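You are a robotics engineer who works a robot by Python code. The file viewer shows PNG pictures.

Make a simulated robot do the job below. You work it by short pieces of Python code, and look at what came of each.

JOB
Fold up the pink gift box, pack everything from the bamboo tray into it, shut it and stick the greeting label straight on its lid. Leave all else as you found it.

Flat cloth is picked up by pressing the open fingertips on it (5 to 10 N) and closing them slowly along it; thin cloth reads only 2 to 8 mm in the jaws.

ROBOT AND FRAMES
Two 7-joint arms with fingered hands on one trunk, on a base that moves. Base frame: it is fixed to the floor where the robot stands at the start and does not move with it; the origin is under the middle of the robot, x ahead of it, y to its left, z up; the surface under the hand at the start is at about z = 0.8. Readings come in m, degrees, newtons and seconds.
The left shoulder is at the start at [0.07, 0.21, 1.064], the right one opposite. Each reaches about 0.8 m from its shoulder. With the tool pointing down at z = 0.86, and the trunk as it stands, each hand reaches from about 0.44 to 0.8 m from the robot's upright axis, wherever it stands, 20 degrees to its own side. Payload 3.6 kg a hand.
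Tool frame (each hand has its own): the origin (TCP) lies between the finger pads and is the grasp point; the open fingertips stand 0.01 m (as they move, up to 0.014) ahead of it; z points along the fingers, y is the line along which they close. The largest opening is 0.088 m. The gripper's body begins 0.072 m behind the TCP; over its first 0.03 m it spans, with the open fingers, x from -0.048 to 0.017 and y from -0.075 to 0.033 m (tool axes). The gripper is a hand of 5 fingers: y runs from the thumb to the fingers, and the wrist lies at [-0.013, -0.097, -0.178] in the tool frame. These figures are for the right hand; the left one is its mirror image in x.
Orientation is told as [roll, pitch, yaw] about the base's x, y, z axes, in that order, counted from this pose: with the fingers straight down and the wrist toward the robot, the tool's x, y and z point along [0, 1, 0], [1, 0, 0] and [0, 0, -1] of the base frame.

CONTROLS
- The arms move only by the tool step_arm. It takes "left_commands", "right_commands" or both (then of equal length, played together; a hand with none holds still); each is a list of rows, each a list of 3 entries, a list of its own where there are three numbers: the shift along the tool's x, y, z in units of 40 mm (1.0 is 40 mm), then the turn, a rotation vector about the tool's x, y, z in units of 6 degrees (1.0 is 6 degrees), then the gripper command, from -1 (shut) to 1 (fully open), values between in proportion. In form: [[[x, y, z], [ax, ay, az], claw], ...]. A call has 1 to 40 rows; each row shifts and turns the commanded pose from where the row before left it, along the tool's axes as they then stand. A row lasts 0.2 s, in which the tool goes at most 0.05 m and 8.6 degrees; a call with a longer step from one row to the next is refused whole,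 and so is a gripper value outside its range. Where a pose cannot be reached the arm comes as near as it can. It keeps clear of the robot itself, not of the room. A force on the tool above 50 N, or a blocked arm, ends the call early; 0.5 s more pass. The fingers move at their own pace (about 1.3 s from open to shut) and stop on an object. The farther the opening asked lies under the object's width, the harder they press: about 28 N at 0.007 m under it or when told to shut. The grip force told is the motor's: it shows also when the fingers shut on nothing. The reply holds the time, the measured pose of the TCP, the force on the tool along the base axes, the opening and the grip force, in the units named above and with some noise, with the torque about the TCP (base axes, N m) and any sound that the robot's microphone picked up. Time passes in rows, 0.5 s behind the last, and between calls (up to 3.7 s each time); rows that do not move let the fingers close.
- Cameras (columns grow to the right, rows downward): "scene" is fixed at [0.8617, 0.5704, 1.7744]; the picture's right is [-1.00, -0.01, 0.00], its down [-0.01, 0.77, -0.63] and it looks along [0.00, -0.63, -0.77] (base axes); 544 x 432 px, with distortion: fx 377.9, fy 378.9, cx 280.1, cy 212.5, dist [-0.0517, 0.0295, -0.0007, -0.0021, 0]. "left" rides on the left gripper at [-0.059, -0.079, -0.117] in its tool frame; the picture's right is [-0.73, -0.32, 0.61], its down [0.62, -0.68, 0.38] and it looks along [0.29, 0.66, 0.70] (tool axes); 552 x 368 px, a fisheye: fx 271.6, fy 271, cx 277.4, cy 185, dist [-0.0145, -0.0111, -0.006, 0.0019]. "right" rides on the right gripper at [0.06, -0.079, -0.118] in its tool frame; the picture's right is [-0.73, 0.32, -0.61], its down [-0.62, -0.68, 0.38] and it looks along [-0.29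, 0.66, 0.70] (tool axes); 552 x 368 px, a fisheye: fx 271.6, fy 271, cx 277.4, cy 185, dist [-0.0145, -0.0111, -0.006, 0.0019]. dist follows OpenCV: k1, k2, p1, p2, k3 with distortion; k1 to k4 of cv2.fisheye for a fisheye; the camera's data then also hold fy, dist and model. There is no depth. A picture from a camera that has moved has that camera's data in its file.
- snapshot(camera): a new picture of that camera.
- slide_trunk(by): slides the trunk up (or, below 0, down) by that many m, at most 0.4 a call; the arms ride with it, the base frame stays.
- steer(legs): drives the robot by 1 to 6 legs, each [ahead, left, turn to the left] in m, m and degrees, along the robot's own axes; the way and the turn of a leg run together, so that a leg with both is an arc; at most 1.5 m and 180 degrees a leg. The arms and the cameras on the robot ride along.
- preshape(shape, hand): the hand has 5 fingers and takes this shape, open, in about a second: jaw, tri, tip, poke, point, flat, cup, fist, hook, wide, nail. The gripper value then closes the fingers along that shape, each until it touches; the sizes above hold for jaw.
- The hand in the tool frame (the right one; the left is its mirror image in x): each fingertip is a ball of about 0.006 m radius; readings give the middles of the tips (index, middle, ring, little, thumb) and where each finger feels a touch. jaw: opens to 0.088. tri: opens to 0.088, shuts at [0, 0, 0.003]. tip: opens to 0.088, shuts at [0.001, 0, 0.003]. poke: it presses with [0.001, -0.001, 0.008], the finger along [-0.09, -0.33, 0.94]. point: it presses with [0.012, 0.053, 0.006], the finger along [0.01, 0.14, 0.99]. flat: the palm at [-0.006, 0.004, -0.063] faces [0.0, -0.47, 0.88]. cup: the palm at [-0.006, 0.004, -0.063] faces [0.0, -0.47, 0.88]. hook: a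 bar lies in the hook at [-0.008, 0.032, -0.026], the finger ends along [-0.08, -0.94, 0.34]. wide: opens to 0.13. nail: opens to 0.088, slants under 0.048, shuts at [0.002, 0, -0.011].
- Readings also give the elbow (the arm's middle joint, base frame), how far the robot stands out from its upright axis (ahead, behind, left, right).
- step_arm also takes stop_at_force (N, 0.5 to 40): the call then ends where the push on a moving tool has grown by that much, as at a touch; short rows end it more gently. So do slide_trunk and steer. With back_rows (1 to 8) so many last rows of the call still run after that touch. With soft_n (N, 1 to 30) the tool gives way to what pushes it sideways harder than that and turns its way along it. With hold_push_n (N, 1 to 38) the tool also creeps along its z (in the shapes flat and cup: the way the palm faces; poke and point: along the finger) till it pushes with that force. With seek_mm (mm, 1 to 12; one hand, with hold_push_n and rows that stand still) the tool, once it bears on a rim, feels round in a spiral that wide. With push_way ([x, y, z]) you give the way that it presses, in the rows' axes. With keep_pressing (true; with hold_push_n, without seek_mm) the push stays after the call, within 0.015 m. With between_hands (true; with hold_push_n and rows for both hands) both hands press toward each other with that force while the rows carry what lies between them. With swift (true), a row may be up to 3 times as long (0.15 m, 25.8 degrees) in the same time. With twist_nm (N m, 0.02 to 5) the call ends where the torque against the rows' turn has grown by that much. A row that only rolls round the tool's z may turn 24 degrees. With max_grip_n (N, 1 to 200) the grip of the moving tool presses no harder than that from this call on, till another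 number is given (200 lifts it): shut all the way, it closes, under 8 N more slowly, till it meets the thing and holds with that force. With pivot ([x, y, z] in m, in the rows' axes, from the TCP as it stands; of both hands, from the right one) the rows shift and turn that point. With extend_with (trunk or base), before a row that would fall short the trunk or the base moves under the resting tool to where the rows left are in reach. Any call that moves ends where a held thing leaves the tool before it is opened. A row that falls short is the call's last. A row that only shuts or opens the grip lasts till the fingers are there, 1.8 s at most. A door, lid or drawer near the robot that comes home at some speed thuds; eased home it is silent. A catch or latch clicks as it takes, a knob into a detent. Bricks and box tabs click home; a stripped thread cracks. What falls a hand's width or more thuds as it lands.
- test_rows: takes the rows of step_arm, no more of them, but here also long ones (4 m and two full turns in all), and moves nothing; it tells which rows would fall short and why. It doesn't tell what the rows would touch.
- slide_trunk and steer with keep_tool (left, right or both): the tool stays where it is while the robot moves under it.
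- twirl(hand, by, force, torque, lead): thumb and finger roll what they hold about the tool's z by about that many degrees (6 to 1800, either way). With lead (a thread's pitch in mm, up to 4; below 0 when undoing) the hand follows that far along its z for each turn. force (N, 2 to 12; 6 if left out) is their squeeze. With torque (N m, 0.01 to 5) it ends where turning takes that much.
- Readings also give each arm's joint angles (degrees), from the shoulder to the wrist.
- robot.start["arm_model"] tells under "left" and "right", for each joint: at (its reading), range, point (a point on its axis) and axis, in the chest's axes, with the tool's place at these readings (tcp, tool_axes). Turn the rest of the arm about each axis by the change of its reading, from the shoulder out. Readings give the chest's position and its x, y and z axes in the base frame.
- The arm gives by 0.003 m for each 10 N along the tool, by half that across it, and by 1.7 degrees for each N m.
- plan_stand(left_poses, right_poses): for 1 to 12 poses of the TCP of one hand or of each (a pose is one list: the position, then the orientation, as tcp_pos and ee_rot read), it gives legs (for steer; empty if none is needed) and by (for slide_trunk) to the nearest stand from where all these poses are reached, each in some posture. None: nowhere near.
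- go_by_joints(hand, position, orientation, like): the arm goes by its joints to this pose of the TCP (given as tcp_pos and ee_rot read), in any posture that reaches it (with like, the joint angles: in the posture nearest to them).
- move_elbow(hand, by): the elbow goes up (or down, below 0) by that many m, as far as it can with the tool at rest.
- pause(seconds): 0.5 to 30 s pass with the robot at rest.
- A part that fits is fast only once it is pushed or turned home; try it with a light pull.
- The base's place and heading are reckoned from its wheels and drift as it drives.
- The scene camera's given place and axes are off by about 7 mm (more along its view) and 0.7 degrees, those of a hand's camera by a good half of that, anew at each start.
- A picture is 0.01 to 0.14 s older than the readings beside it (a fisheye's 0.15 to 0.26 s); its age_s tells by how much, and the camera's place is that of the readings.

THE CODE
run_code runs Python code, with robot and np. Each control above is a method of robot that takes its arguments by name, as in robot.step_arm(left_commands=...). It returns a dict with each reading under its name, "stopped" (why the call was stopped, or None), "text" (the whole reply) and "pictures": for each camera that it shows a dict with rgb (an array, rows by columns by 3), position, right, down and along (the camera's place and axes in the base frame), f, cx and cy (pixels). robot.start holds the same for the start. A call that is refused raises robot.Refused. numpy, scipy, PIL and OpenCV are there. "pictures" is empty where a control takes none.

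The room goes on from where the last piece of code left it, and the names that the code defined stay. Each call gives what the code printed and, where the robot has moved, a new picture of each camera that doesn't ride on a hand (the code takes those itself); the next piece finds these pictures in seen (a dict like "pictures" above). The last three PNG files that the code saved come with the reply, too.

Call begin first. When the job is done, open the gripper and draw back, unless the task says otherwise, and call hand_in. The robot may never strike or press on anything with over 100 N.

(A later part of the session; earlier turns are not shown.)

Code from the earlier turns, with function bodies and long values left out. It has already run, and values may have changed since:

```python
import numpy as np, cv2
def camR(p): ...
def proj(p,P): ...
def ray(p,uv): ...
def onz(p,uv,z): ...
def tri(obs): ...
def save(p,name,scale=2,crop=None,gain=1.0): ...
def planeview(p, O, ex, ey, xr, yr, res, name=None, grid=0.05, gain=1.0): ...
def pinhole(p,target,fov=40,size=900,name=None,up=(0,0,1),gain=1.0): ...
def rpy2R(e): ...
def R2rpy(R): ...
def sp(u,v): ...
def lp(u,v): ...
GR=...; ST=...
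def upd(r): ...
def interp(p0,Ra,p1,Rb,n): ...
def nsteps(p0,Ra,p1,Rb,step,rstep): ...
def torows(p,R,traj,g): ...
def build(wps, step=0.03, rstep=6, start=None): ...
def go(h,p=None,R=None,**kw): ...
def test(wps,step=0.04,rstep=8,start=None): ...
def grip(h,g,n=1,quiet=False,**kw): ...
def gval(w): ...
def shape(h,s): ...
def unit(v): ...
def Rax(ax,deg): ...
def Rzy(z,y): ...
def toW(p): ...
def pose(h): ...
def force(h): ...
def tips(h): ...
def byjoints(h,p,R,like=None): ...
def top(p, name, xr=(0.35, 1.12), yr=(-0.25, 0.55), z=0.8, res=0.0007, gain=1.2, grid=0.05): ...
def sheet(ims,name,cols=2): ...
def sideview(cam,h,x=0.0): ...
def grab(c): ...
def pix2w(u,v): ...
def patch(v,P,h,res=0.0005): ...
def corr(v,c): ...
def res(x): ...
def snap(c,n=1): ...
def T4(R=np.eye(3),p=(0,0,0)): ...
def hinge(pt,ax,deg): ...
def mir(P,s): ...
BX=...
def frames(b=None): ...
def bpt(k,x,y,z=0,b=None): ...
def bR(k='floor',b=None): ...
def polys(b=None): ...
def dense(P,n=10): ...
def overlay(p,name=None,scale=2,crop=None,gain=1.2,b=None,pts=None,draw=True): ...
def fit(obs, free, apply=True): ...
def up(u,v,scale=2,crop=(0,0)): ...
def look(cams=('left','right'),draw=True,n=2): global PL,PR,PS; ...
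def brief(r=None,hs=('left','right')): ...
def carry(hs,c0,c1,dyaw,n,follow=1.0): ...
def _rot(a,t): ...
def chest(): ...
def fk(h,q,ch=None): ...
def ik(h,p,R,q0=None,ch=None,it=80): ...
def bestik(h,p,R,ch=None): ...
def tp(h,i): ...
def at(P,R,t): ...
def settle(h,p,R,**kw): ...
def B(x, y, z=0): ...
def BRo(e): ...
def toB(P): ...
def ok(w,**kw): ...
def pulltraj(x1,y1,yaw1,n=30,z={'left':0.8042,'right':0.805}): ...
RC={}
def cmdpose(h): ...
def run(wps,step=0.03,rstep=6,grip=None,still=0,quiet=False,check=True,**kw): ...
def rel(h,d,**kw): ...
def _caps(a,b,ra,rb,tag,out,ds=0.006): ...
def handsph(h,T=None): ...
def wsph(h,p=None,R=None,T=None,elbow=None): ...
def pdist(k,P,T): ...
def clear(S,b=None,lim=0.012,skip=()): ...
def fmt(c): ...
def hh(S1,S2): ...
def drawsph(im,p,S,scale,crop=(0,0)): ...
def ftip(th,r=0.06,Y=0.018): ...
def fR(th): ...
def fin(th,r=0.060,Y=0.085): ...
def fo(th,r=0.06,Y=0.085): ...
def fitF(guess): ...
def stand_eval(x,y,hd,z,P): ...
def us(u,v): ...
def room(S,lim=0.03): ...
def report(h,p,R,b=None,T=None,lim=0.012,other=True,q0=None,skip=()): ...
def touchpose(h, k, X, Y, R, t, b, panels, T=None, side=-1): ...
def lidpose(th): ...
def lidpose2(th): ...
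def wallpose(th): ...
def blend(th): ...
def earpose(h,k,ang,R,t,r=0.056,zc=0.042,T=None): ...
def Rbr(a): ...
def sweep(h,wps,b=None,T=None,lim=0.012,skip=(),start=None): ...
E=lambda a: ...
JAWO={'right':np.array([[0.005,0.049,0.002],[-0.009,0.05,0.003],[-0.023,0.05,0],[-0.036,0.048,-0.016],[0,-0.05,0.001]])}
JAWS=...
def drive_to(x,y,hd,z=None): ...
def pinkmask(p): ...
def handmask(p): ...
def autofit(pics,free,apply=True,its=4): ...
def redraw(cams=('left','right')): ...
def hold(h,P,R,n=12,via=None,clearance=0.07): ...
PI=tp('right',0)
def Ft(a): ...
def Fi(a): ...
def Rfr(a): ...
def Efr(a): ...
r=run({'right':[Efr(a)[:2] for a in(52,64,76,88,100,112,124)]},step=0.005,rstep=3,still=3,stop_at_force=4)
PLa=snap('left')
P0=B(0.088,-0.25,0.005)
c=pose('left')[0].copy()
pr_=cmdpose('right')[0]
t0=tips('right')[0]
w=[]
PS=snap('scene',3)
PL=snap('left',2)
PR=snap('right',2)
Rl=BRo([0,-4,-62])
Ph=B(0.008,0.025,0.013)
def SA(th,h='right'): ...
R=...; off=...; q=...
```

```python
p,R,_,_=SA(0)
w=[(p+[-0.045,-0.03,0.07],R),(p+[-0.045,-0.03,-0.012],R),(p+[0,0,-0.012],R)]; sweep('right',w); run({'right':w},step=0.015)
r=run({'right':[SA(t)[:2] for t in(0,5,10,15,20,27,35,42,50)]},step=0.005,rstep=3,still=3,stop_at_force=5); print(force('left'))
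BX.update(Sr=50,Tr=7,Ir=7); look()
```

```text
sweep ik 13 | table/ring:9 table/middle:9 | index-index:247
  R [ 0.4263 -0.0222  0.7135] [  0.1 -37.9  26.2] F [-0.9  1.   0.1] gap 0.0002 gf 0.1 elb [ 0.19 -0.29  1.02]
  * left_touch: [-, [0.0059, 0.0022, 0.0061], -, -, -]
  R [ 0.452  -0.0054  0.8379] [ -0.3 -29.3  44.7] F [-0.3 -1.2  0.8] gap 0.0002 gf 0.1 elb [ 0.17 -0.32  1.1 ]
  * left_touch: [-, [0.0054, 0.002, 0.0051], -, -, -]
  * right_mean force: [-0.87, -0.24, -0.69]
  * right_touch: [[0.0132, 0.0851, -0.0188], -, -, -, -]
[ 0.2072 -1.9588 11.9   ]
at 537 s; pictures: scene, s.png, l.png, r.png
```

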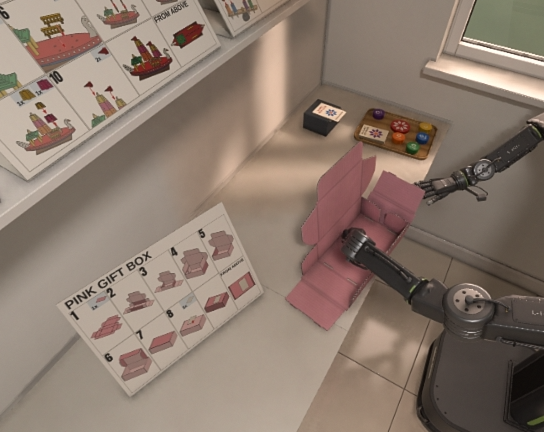

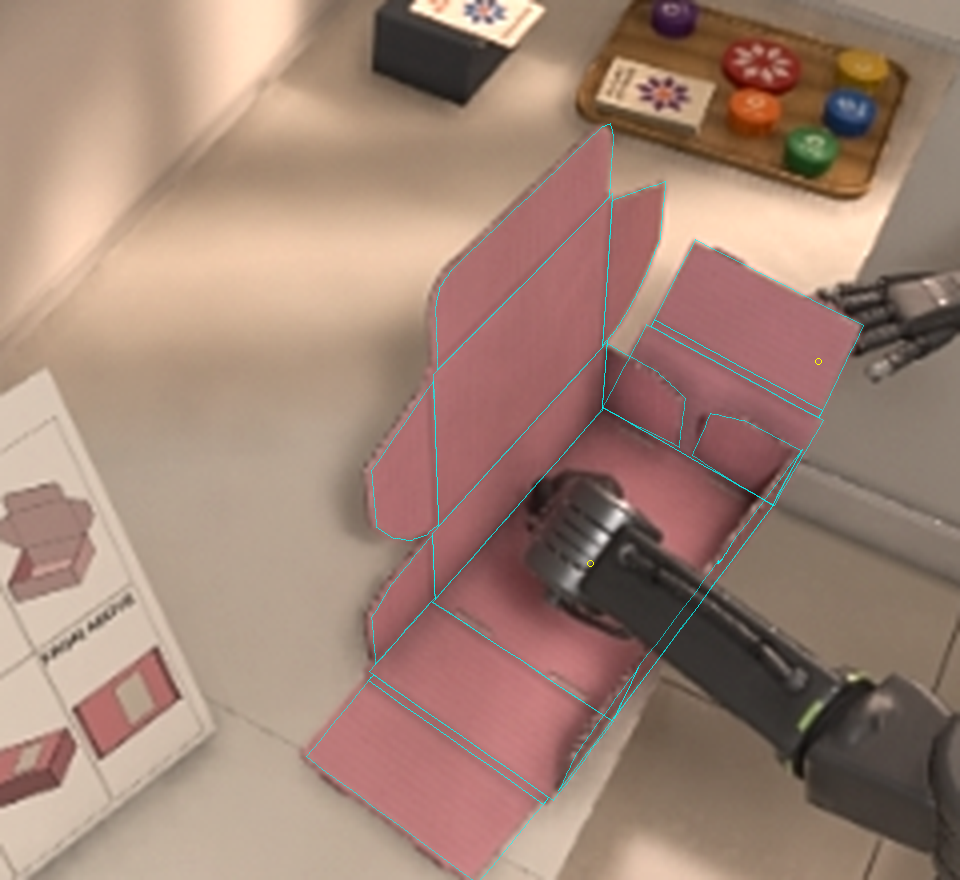

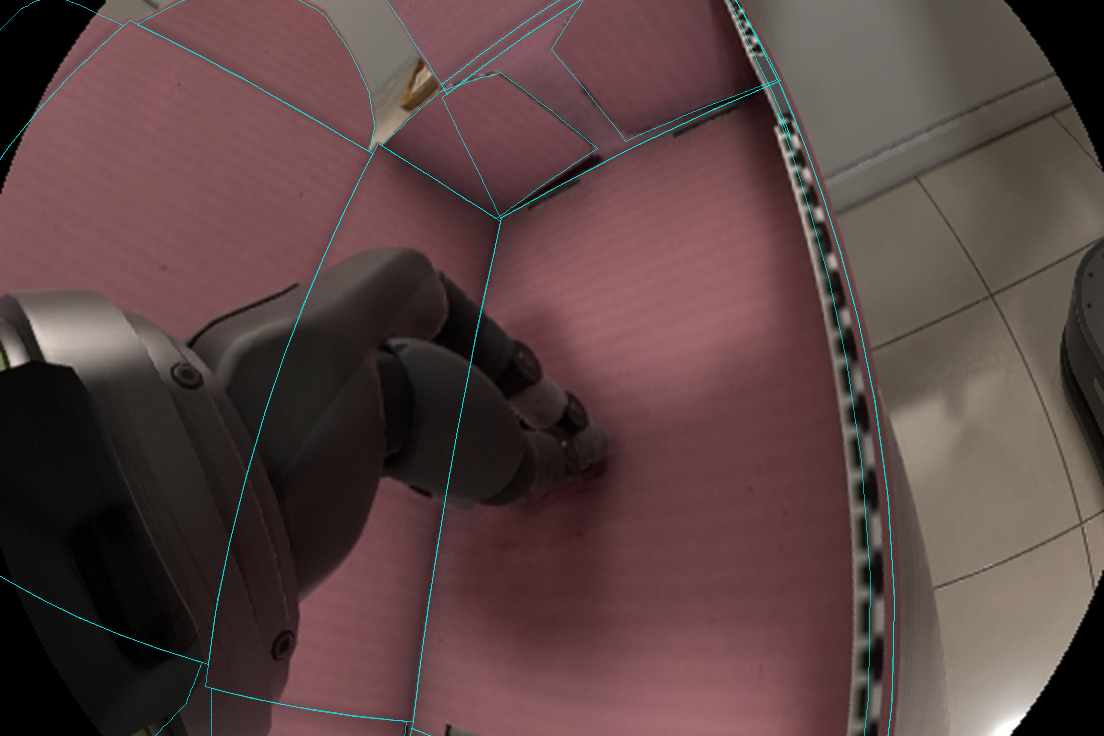

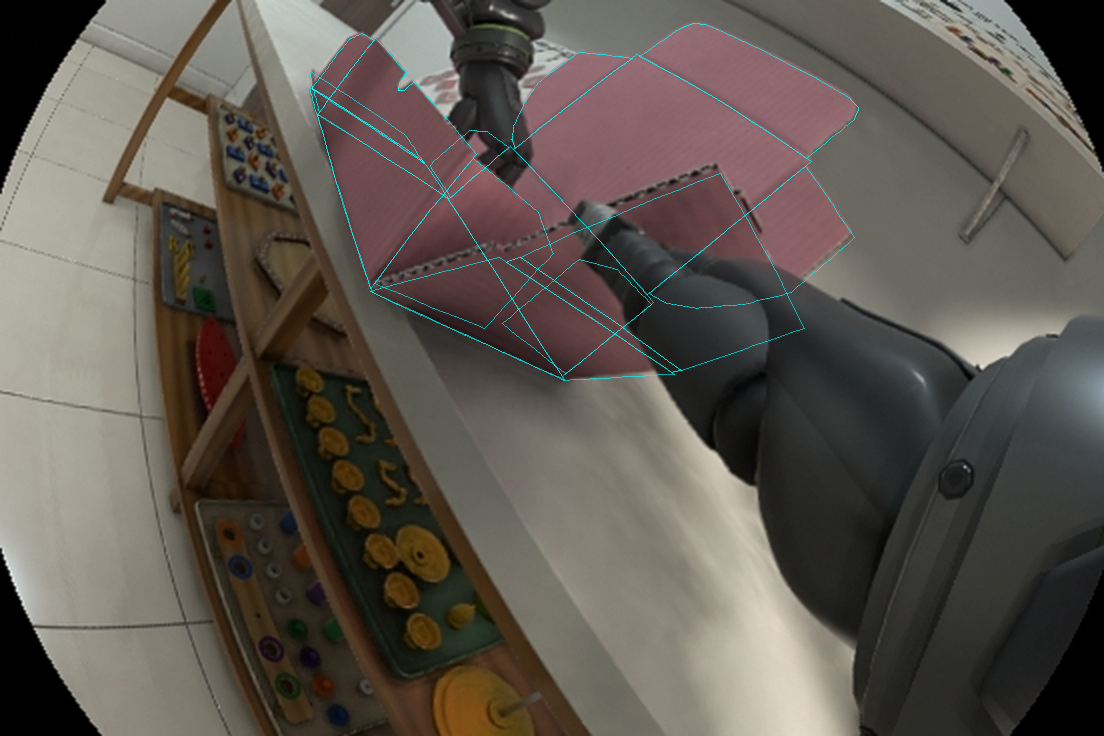

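```python
r=run({'right':[SA(t)[:2] for t in(58,66,74,82,90)]},step=0.005,rstep=3,still=3,stop_at_force=4)
PRa=snap('right'); PLa=snap('left')
run({'right':[SA(t)[:2] for t in(80,70,60,50,42)]},step=0.01,rstep=3,still=3)
BX.update(Sr=56,Tr=1,Ir=1); look()
bb=dict(BX,Sr=90,Tr=7,Ir=7)
sheet([overlay(PRa,None,2,b=bb),overlay(PR,None,2)],'r.png',1)
overlay(PLa,'l.png',2,b=bb)
```

```text
R [0.4741 0.0535 0.8749] [  0.1 -24.   61.3] F [-1.3 -1.1 -0.7] gap 0.0002 gf 0.0 elb [ 0.23 -0.29  1.12]
  * left_touch: [-, [0.0064, 0.0023, 0.006], -, -, -]
  * right_mean force: [-0.45, -0.82, 0.18]
  * right_touch: [-, [-0.0062, 0.0957, -0.017], -, -, -]
  R [ 0.4435 -0.0143  0.8237] [  0.1 -30.3  41.4] F [ 1.5 -0.2 -0.3] gap 0.0002 gf 0.1 elb [ 0.16 -0.32  1.09]
  * left_touch: [-, [0.0059, 0.0017, 0.0061], -, -, -]
  * right_mean force: [0.23, -0.04, -0.22]
at 547 s; pictures: scene, s.png, r.png, l.png
```

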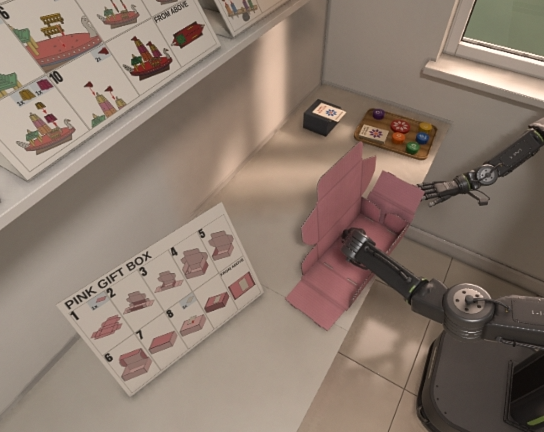

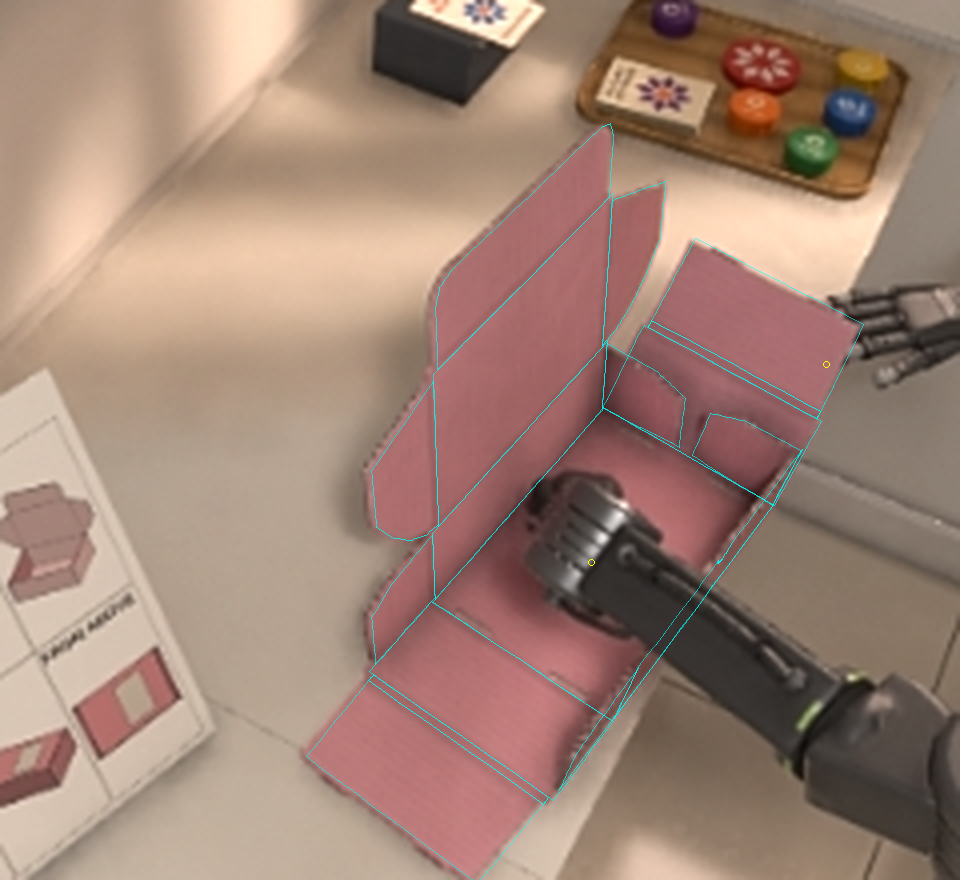

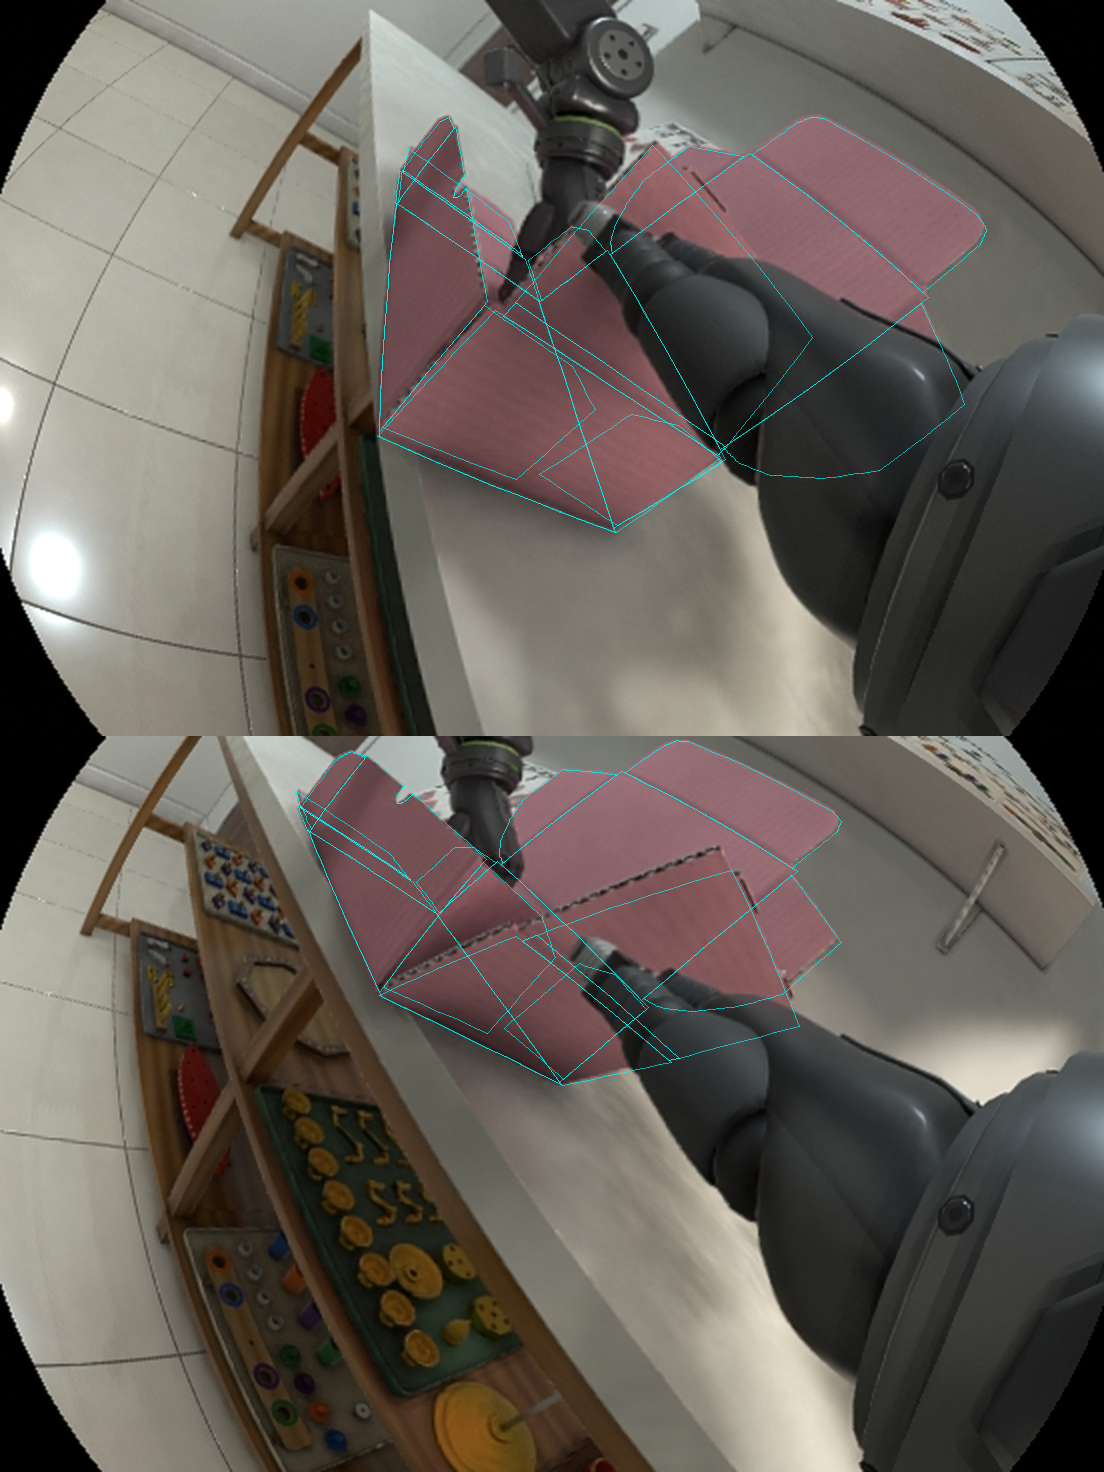

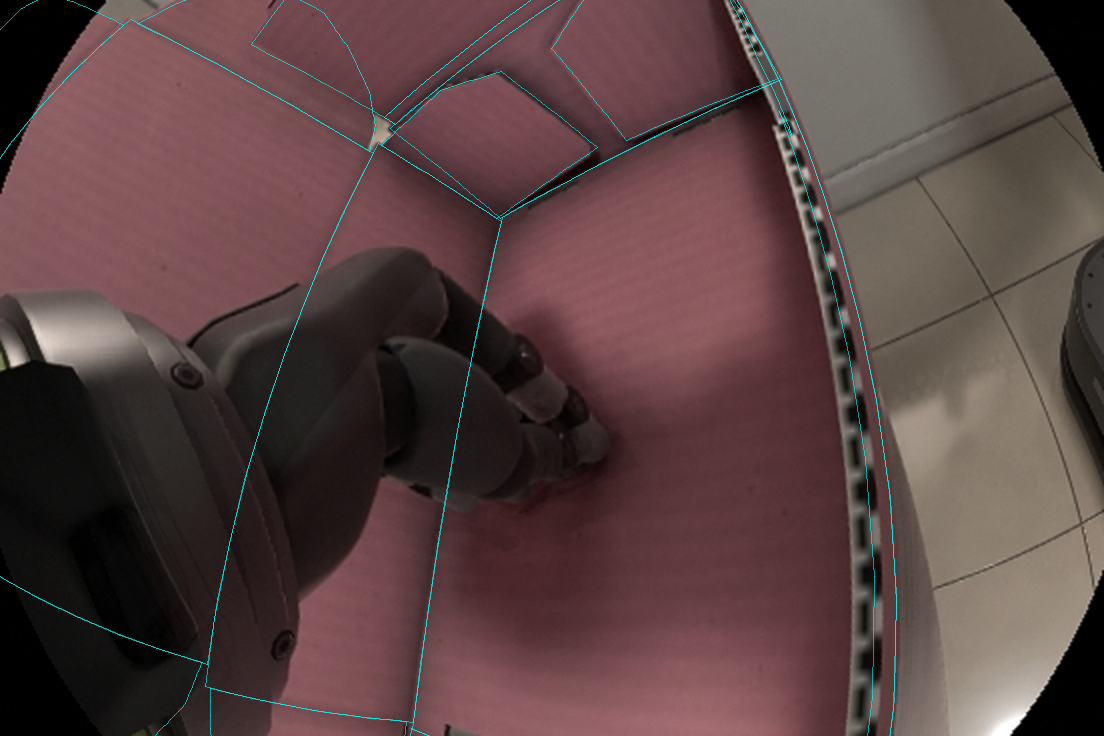

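```python
BX.update(Sr=58.5,Tr=1,Ir=1)
def jawT(h,gap):
    s=np.clip(gap/0.088,0,1); return JAWO[h]*s+JAWS[h]*(1-s)
def ROLL(h,S,a,Xc=-0.006):
    n='r' if h=='right' else 'l'; sg=-1 if h=='right' else 1
    b=dict(BX); b['S'+n]=S; b['T'+n]=b['I'+n]=a/2; F=frames(b)
    r=np.interp(a,[0,60,90,130,180],[0.050,0.054,0.052,0.048,0.046])
    Pf=bpt('I'+n,0,sg*(0.2075+r),-0.0085,b); inw=-sg*bR()[:,1]; H=bpt('floor',0,sg*0.123)
    f=np.array([(Pf-H)@inw,Pf[2]-H[2]])
    pit0=np.interp(a,[0,20,45,70,90],[-56,-54,-47,-36,-27])
    gap=0.088; t=f-0.1*np.array([np.cos(np.radians(pit0)),-np.sin(np.radians(pit0))])
    if a>45:
        tg=np.array([-0.0085,np.interp(a,[45,70,90,130,180],[0.05,0.047,0.044,0.036,0.032])]); wgt=np.clip((a-45)/35,0,1); t=t*(1-wgt)+tg*wgt
    d=f-t; L=np.linalg.norm(d); pit=-np.degrees(np.arctan2(d[1],d[0])); gap=min(0.088,L-0.012)
    R=BRo([0,pit,-sg*90]); T=jawT(h,gap)
    p=H+inw*f[0]+[0,0,f[1]]+bR()[:,0]*Xc-R@np.array([0,T[1,1],T[1,2]])
    return p,R,b,gap,pit
q=None
for S,a in[(58,2),(70,14),(90,16),(90,30),(90,45),(90,60),(90,75),(90,90),(90,110),(90,130),(90,150),(90,165),(90,178)]:
    p,R,b,gap,pit=ROLL('right',S,a); print(S,a,'gap %.0f pit %.0f'%(gap*1000,pit),end=' '); q=report('right',p,R,b,jawT('right',gap),q0=q,lim=0.007)
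```

```text
58 2 gap 88 pit -56 ik -118 | Ir/middle:2 Ir/ring:3 Ir/index:3 tray/wrist:11 | middle-index:196
70 14 gap 88 pit -55 ik -110 | Ir/middle:2 Ir/index:3 Ir/ring:4 | middle-palm:166
90 16 gap 88 pit -54 ik -98 | Ir/middle:2 Ir/index:3 Ir/ring:5 | middle-palm:122
90 30 gap 88 pit -51 ik -94 | Ir/middle:2 Ir/index:3 Ir/ring:5 | middle-palm:109
90 45 gap 88 pit -47 ik -90 | Ir/middle:2 Ir/index:3 Ir/ring:5 | middle-palm:94
90 60 gap 83 pit -45 ik -87 | Ir/middle:2 Ir/index:2 Ir/ring:5 | middle-palm:79
90 75 gap 75 pit -42 ik -84 | Ir/middle:2 Ir/index:2 Ir/ring:4 Sr/thumb:6 | middle-palm:68
90 90 gap 68 pit -36 ik -80 | Ir/middle:2 Ir/index:2 Sr/thumb:2 Ir/ring:4 Fr/thumb:5 | middle-index:61
90 110 gap 60 pit -27 ik -74 | Ir/index:2 Ir/middle:2 Sr/thumb:2 Ir/ring:4 Fr/thumb:5 | middle-index:59
90 130 gap 48 pit -20 ik  36 | Ir/index:2 Ir/middle:2 Sr/thumb:2 Ir/ring:3 Fr/thumb:5 | middle-index:61
90 150 gap 35 pit -11 ik  35 | Ir/index:2 Ir/middle:2 Sr/thumb:2 Ir/ring:3 Fr/thumb:5 | middle-index:66
90 165 gap 23 pit -5 ik  33 | Ir/index:2 Ir/middle:2 Sr/thumb:2 Ir/ring:2 Fr/thumb:5 Ir/little:5 | middle-index:69
90 178 gap 13 pit -0 ik  31 | Ir/index:2 Ir/middle:2 Ir/ring:2 Sr/thumb:2 Br/ring:3 Ir/little:4 Br/middle:5 Fr/thumb:5 Br/little:5 Fr/index:7 | middle-index:73
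at 547 s; pictures: none, as the robot has not moved
```

```python
for S,a in[(50,2),(70,14),(90,30),(90,90),(90,178)]:
    p,R,b,gap,pit=ROLL('right',S,a); q,err,m,el=bestik('right',p,R); print(S,a,round(err,4),round(m),np.round(np.degrees(q)),el,p)
print(ST['right_joint angles'])
p,R,b,gap,pit=ROLL('right',50,2)
w={'right':[(pose('right')[0]+[0,-0.04,0.05],None),(p+[0,0,0.03],R),(p,R)]+[ROLL('right',S,a)[:2] for S,a in[(70,14),(90,30),(90,60),(90,90),(90,130),(90,178)]]}
print(ok(w))
```

```text
50 2 0.0 6 [ 57.  45. -80.  50.   1.  75.  63.] [ 0.2492 -0.2277  1.01  ] [ 0.5288 -0.0128  0.8614]
70 14 0.0 17 [ 63.  46. -85.  61.   4.  64.  65.] [ 0.2573 -0.2305  1.03  ] [0.536  0.0357 0.8924]
90 30 0.0 27 [ 68.  42. -91.  65.   5.  54.  66.] [ 0.2774 -0.2102  1.0416] [0.5449 0.095  0.8985]
90 90 0.0 38 [  77.   37. -102.   66.   -4.   43.   76.] [ 0.3003 -0.1863  1.0698] [0.5502 0.1303 0.872 ]
90 178 0.0 37 [  88.   29. -110.   68.  -50.   44.  121.] [ 0.3231 -0.1494  1.113 ] [0.5475 0.1122 0.8373]
[73.6, 73.3, -112.9, 116.4, -55.6, -15.4, 127.9]
True
at 549 s; pictures: scene
```

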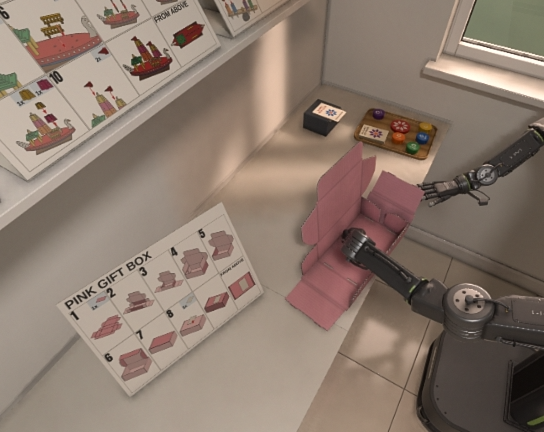

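```python
def ROLL(h,S,a,Xc=-0.006,ft=-0.0080):
    n='r' if h=='right' else 'l'; sg=-1 if h=='right' else 1
    b=dict(BX); b['S'+n]=S; b['T'+n]=b['I'+n]=a/2
    r=np.interp(a,[0,60,90,130,180],[0.050,0.054,0.052,0.048,0.046])
    Pf=bpt('I'+n,0,sg*(0.2075+r),-0.008,b); inw=-sg*bR()[:,1]; H=bpt('floor',0,sg*0.123)
    f=np.array([(Pf-H)@inw,Pf[2]-H[2]])
    pit0=np.interp(a,[0,20,45,70,90],[-54,-53,-47,-36,-27])+np.interp(S,[50,85],[12,0])
    t=f-0.1*np.array([np.cos(np.radians(pit0)),-np.sin(np.radians(pit0))])
    if a>45:
        tg=np.array([ft,np.interp(a,[45,70,90,130,180],[0.05,0.047,0.044,0.036,0.032])]); wgt=np.clip((a-45)/35,0,1); t=t*(1-wgt)+tg*wgt
    d=f-t; L=np.linalg.norm(d); pit=-np.degrees(np.arctan2(d[1],d[0])); gap=min(0.088,L-0.012)
    R=BRo([0,pit,-sg*90]); T=jawT(h,gap)
    p=H+inw*f[0]+[0,0,f[1]]+bR()[:,0]*Xc-R@np.array([0,T[1,1],T[1,2]])
    return p,R,b,gap,pit
def runseq(h,seq,step=0.004,rstep=2.5,still=3,**kw):
    cur=cmdpose(h); st=cur; tr=[]; gs=[]
    if not ok({h:[s[:2] for s in seq]},start={h:st}): raise RuntimeError('not in reach')
    for p,R,g in seq:
        n=nsteps(*cur,p,R,step,rstep); tr+=interp(*cur,p,R,n); gs+=[g]*n; cur=(p,R)
    tr+=[cur]*still; gs+=[gs[-1]]*still; rows=torows(*st,tr,gs)
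    for i in range(0,len(rows),40):
        r=upd(robot.step_arm(**{h+'_commands':rows[i:i+40]},**kw)); GR[h]=rows[min(i+39,len(rows)-1)][2]
        if r['stopped']: RC.pop(h,None); break
    else: RC[h]=cur[1]
    brief(r,[h]); return r
p,R,b,gap,pit=ROLL('right',50,2)
run({'right':[(B(-0.06,-0.31,0.12),BRo([0,-30,65]))]},quiet=True)
shape('right','jaw'); upd(robot.pause(seconds=0.5))
w=[(p+[0,-0.01,0.03],R),(p,R)]; sweep('right',w); run({'right':w},step=0.015)
r=runseq('right',[ROLL('right',S,a)[:2]+(1.0,) for S,a in[(56,3),(64,10),(72,14),(81,15),(90,17),(90,30),(90,45)]],step=0.005,stop_at_force=6)
BX.update(Sr=90,Tr=22.5,Ir=22.5); look()
```

```text
sweep ik 12 |  | middle-index:208
  R [ 0.5291 -0.0211  0.8708] [ -0.1 -41.8  81.7] F [ 0.1  0.  -0.3] gap 0.087 gf 0.1 elb [ 0.23 -0.24  0.99]
  * left_touch: [-, [0.0061, 0.0007, 0.0063], -, -, -]
  R [0.5477 0.106  0.8957] [  0.1 -47.1  81.4] F [ 0.6 -2.2  1.2] gap 0.087 gf 0.0 elb [ 0.25 -0.19  0.98]
  * left_touch: [-, [0.0057, 0.0009, 0.0069], -, -, -]
  * right_mean force: [-1.14, -1.93, 0.3]
  * right_touch: [-, [-0.0104, 0.054, 0.0084], -, -, -]
at 566 s; pictures: scene, s.png, l.png, r.png
```

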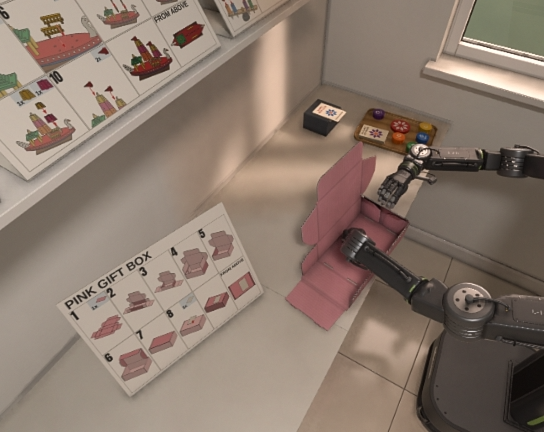

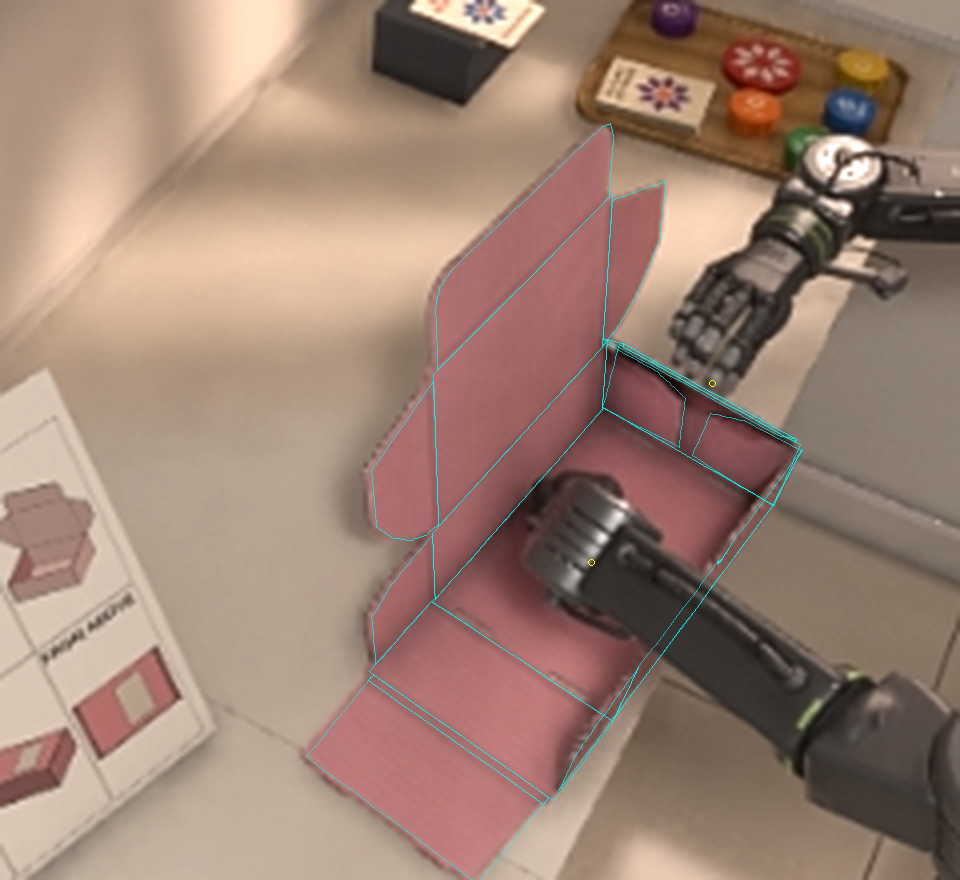

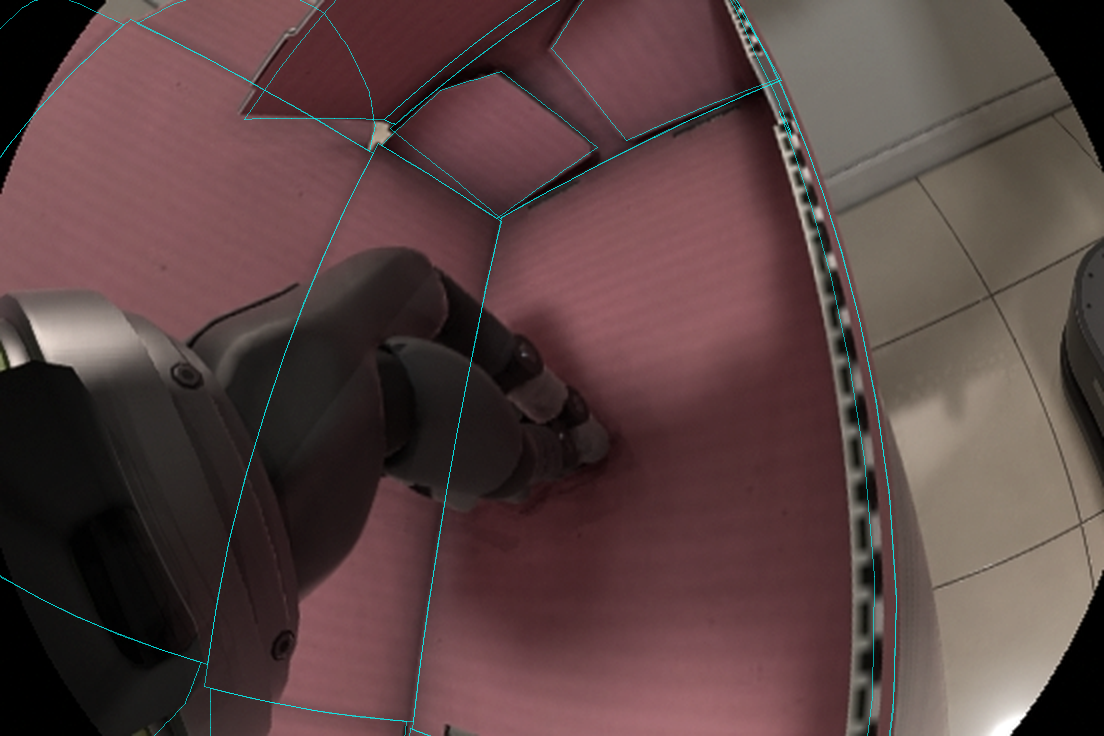

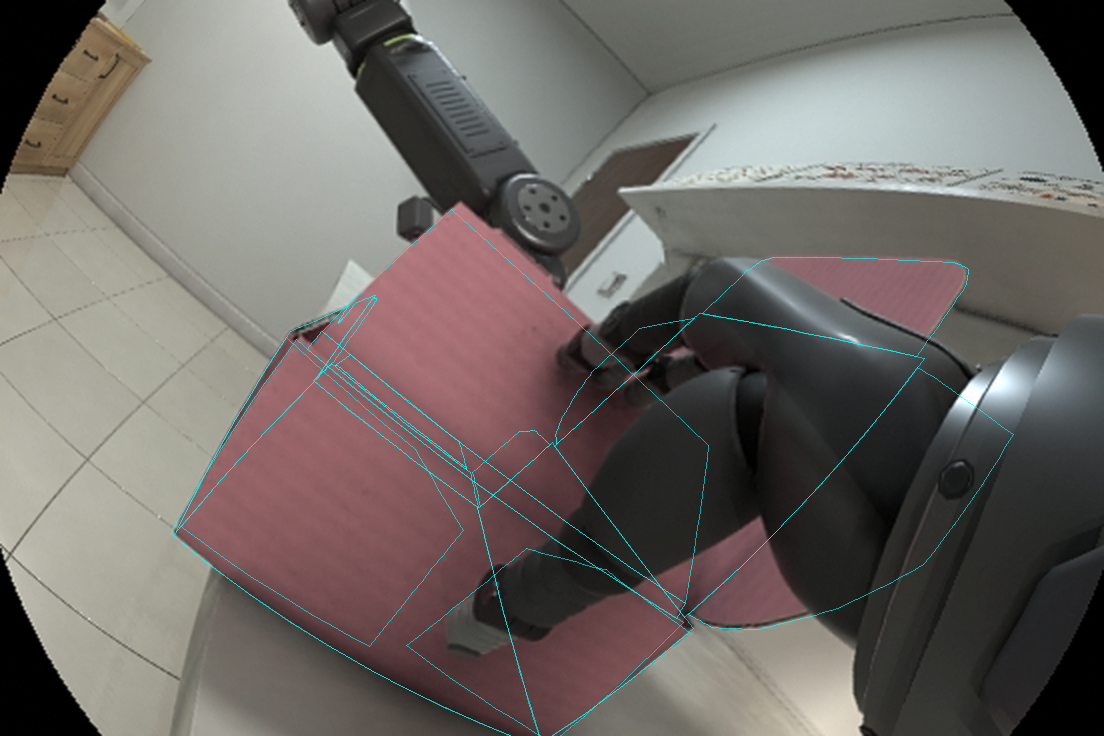

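```python
def rs(h,angles):
    out=[]
    for a in angles:
        p,R,b,gap,pit=ROLL(h,90,a); out.append((p,R,gval(gap)))
    return out
print([round((s[2]+1)*44) for s in rs('right',(60,70,80,90,100))])
r=runseq('right',rs('right',(60,70,80,90,100)),step=0.003,still=4,stop_at_force=8,max_grip_n=22)
print(toB(tips('right')),force('left'))
BX.update(Tr=50,Ir=50); look()
```

```text
[82, 77, 71, 68, 64]
  R [0.5518 0.1303 0.8682] [  0.1 -31.2  81.3] F [-0.4 -0.3  1.6] gap 0.0659 gf 0.0 elb [ 0.28 -0.18  1.01]
  * right_mean force: [-0.4, -0.15, 2.81]
  * right_touch: [[0.0051, 0.0365, 0.0077], [-0.0092, 0.0369, 0.008], -, -, -]
  STOPPED: stopped in row 20 (right hand): the held thing left the tool; the commanded pose is now the measured one
[[-0.0095 -0.0662  0.086 ]
 [ 0.0049 -0.0636  0.085 ]
 [ 0.0186 -0.0677  0.0873]
 [ 0.0308 -0.0733  0.0974]
 [-0.0046 -0.1309  0.0458]] [-0.0072  1.6124  3.4   ]
at 573 s; pictures: scene, s.png, l.png, r.png
```

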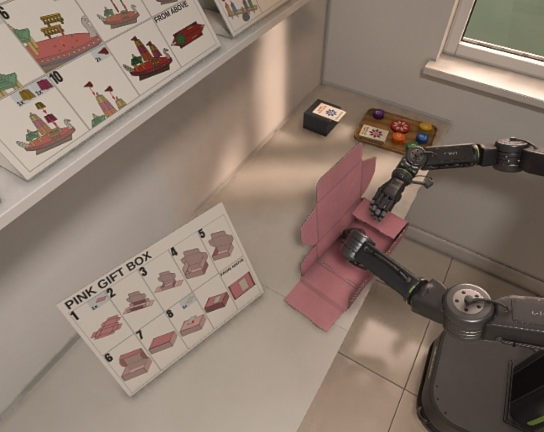

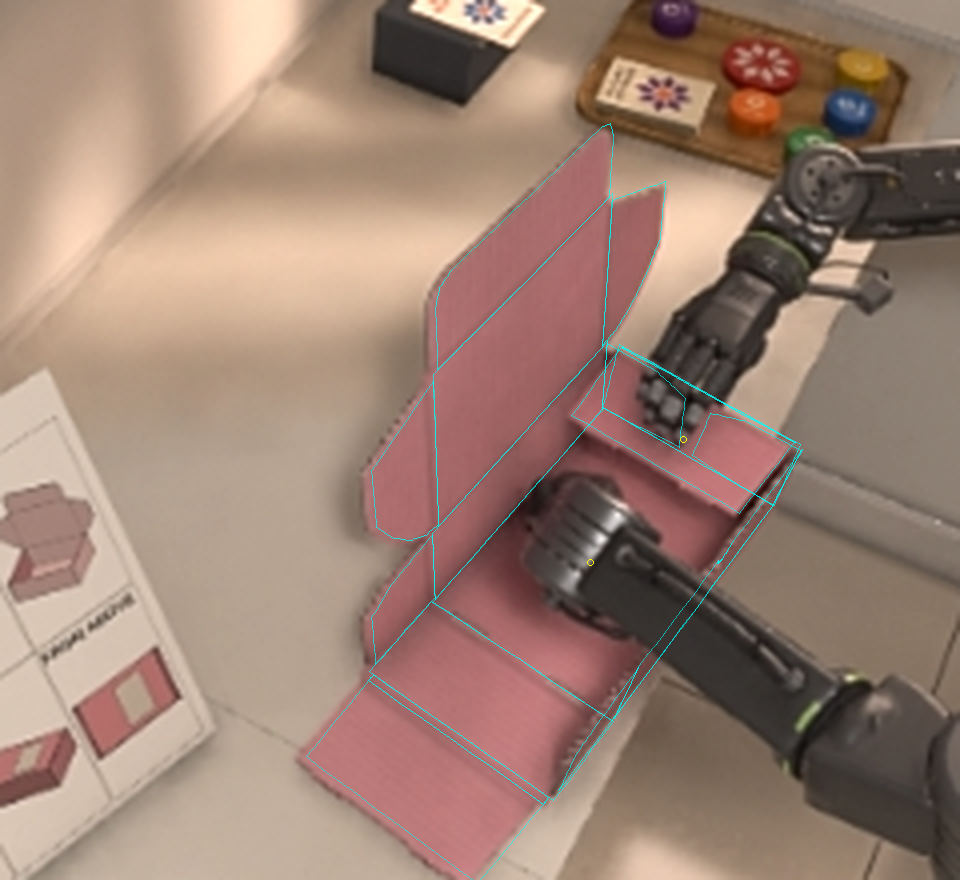

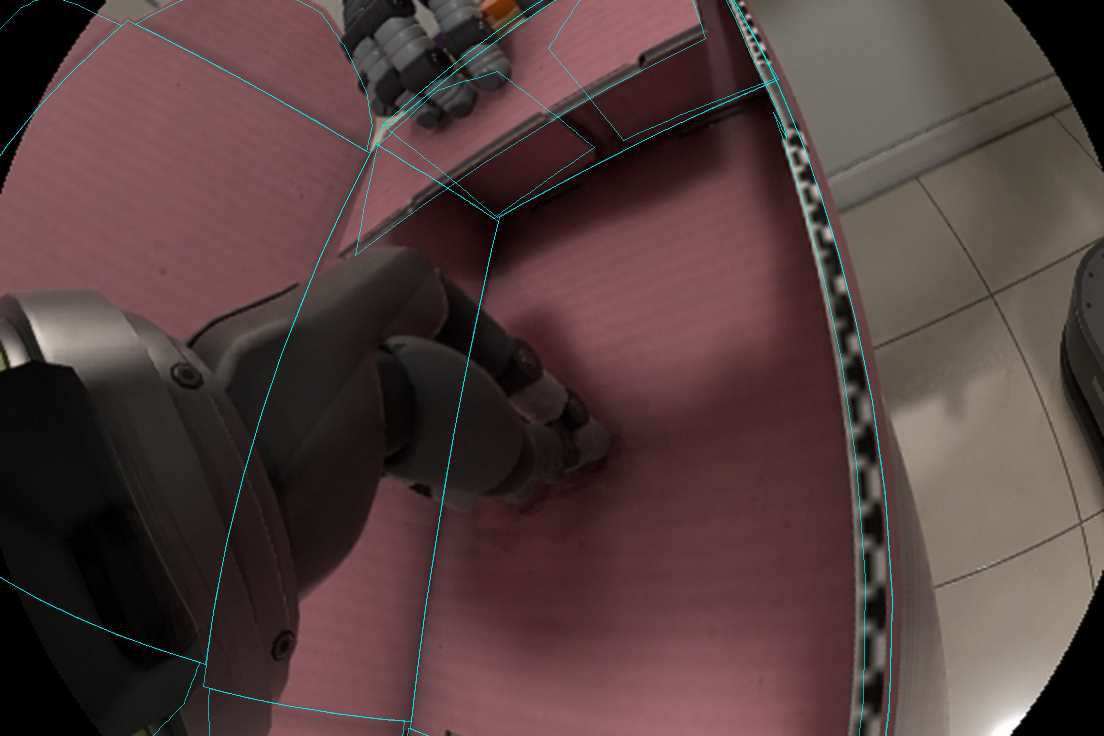

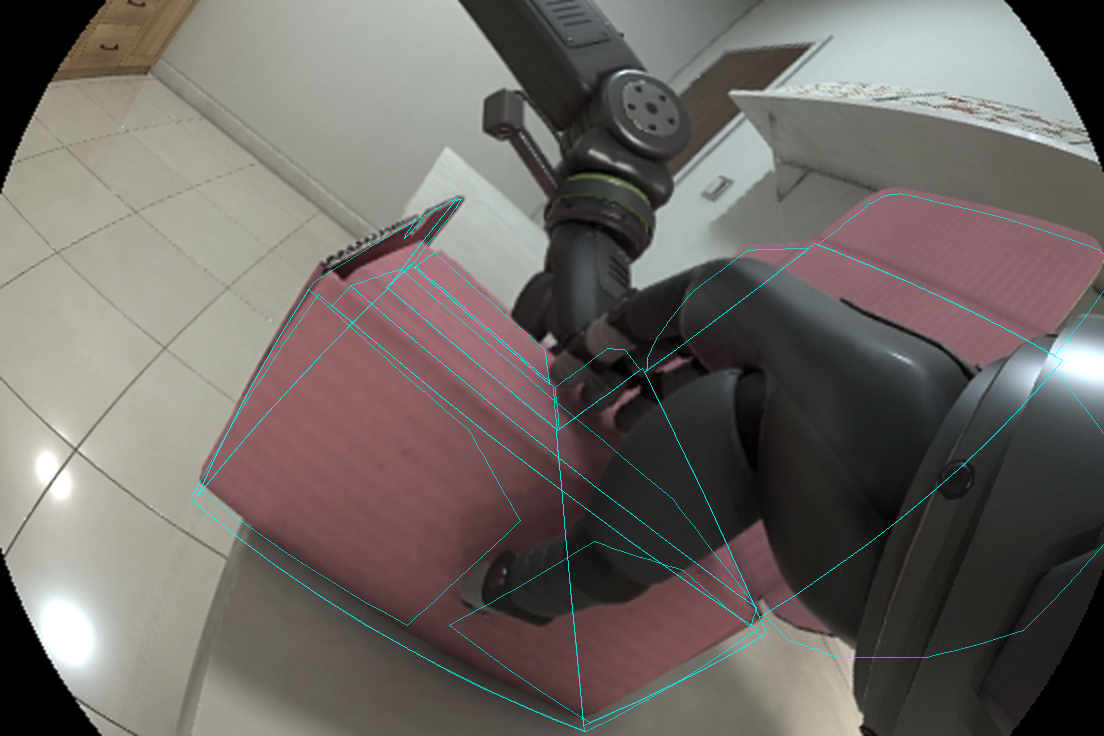

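```python
fit([(PR,up(201,480),'floor',-.08,-.1245),(PR,up(587,713),'floor',.08,-.1245),(PS,us(300,758),'Il',.073,.283),(PS,us(432,604),'floor',.079,.121)],['x','y','yaw'])
go('left',still=5,hold_push_n=10,push_way=(pose('left')[1].T@[0,0,-1.]).tolist())
print([round((s[2]+1)*44) for s in rs('right',(105,115,125,135,145))])
r=runseq('right',rs('right',(105,115,125,135)),step=0.003,still=4,stop_at_force=8)
print(toB(tips('right')),force('left'))
BX.update(Tr=67,Ir=67); look()
```

```text
{'x': np.float64(0.5725), 'y': np.float64(0.2388), 'yaw': np.float64(-8.8833)} res [0.8 2.4 2.  1.8]
  L [0.5834 0.2515 0.8115] [  0.2  -4.6 -70.4] F [-1.  -0.3 11.4] gap 0.0 gf 9.8 elb [0.29 0.45 1.05]
  * left_mean force: [-1.12, 1.11, 8.17]
  * right_touch: [-, [-0.0101, 0.0363, 0.0089], -, -, -]
[61, 56, 50, 44, 37]
  R [0.55   0.1362 0.8503] [  0.1 -17.5  81.2] F [-0.5 -1.3  3.4] gap 0.0462 gf 5.1 elb [ 0.3  -0.17  1.03]
  * right_mean force: [-1.71, -0.83, 4.45]
  * right_touch: [[0.0054, 0.0251, 0.0055], [-0.0088, 0.0248, 0.006], -, -, [-0.0005, -0.0257, 0.0042]]
[[-0.0119 -0.076   0.0559]
 [ 0.0026 -0.0759  0.056 ]
 [ 0.0166 -0.0789  0.0583]
 [ 0.0302 -0.0835  0.0695]
 [-0.0059 -0.1323  0.0386]] [ 0.0634 -0.3098  9.2   ]
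at 579 s; pictures: scene, s.png, l.png, r.png
```

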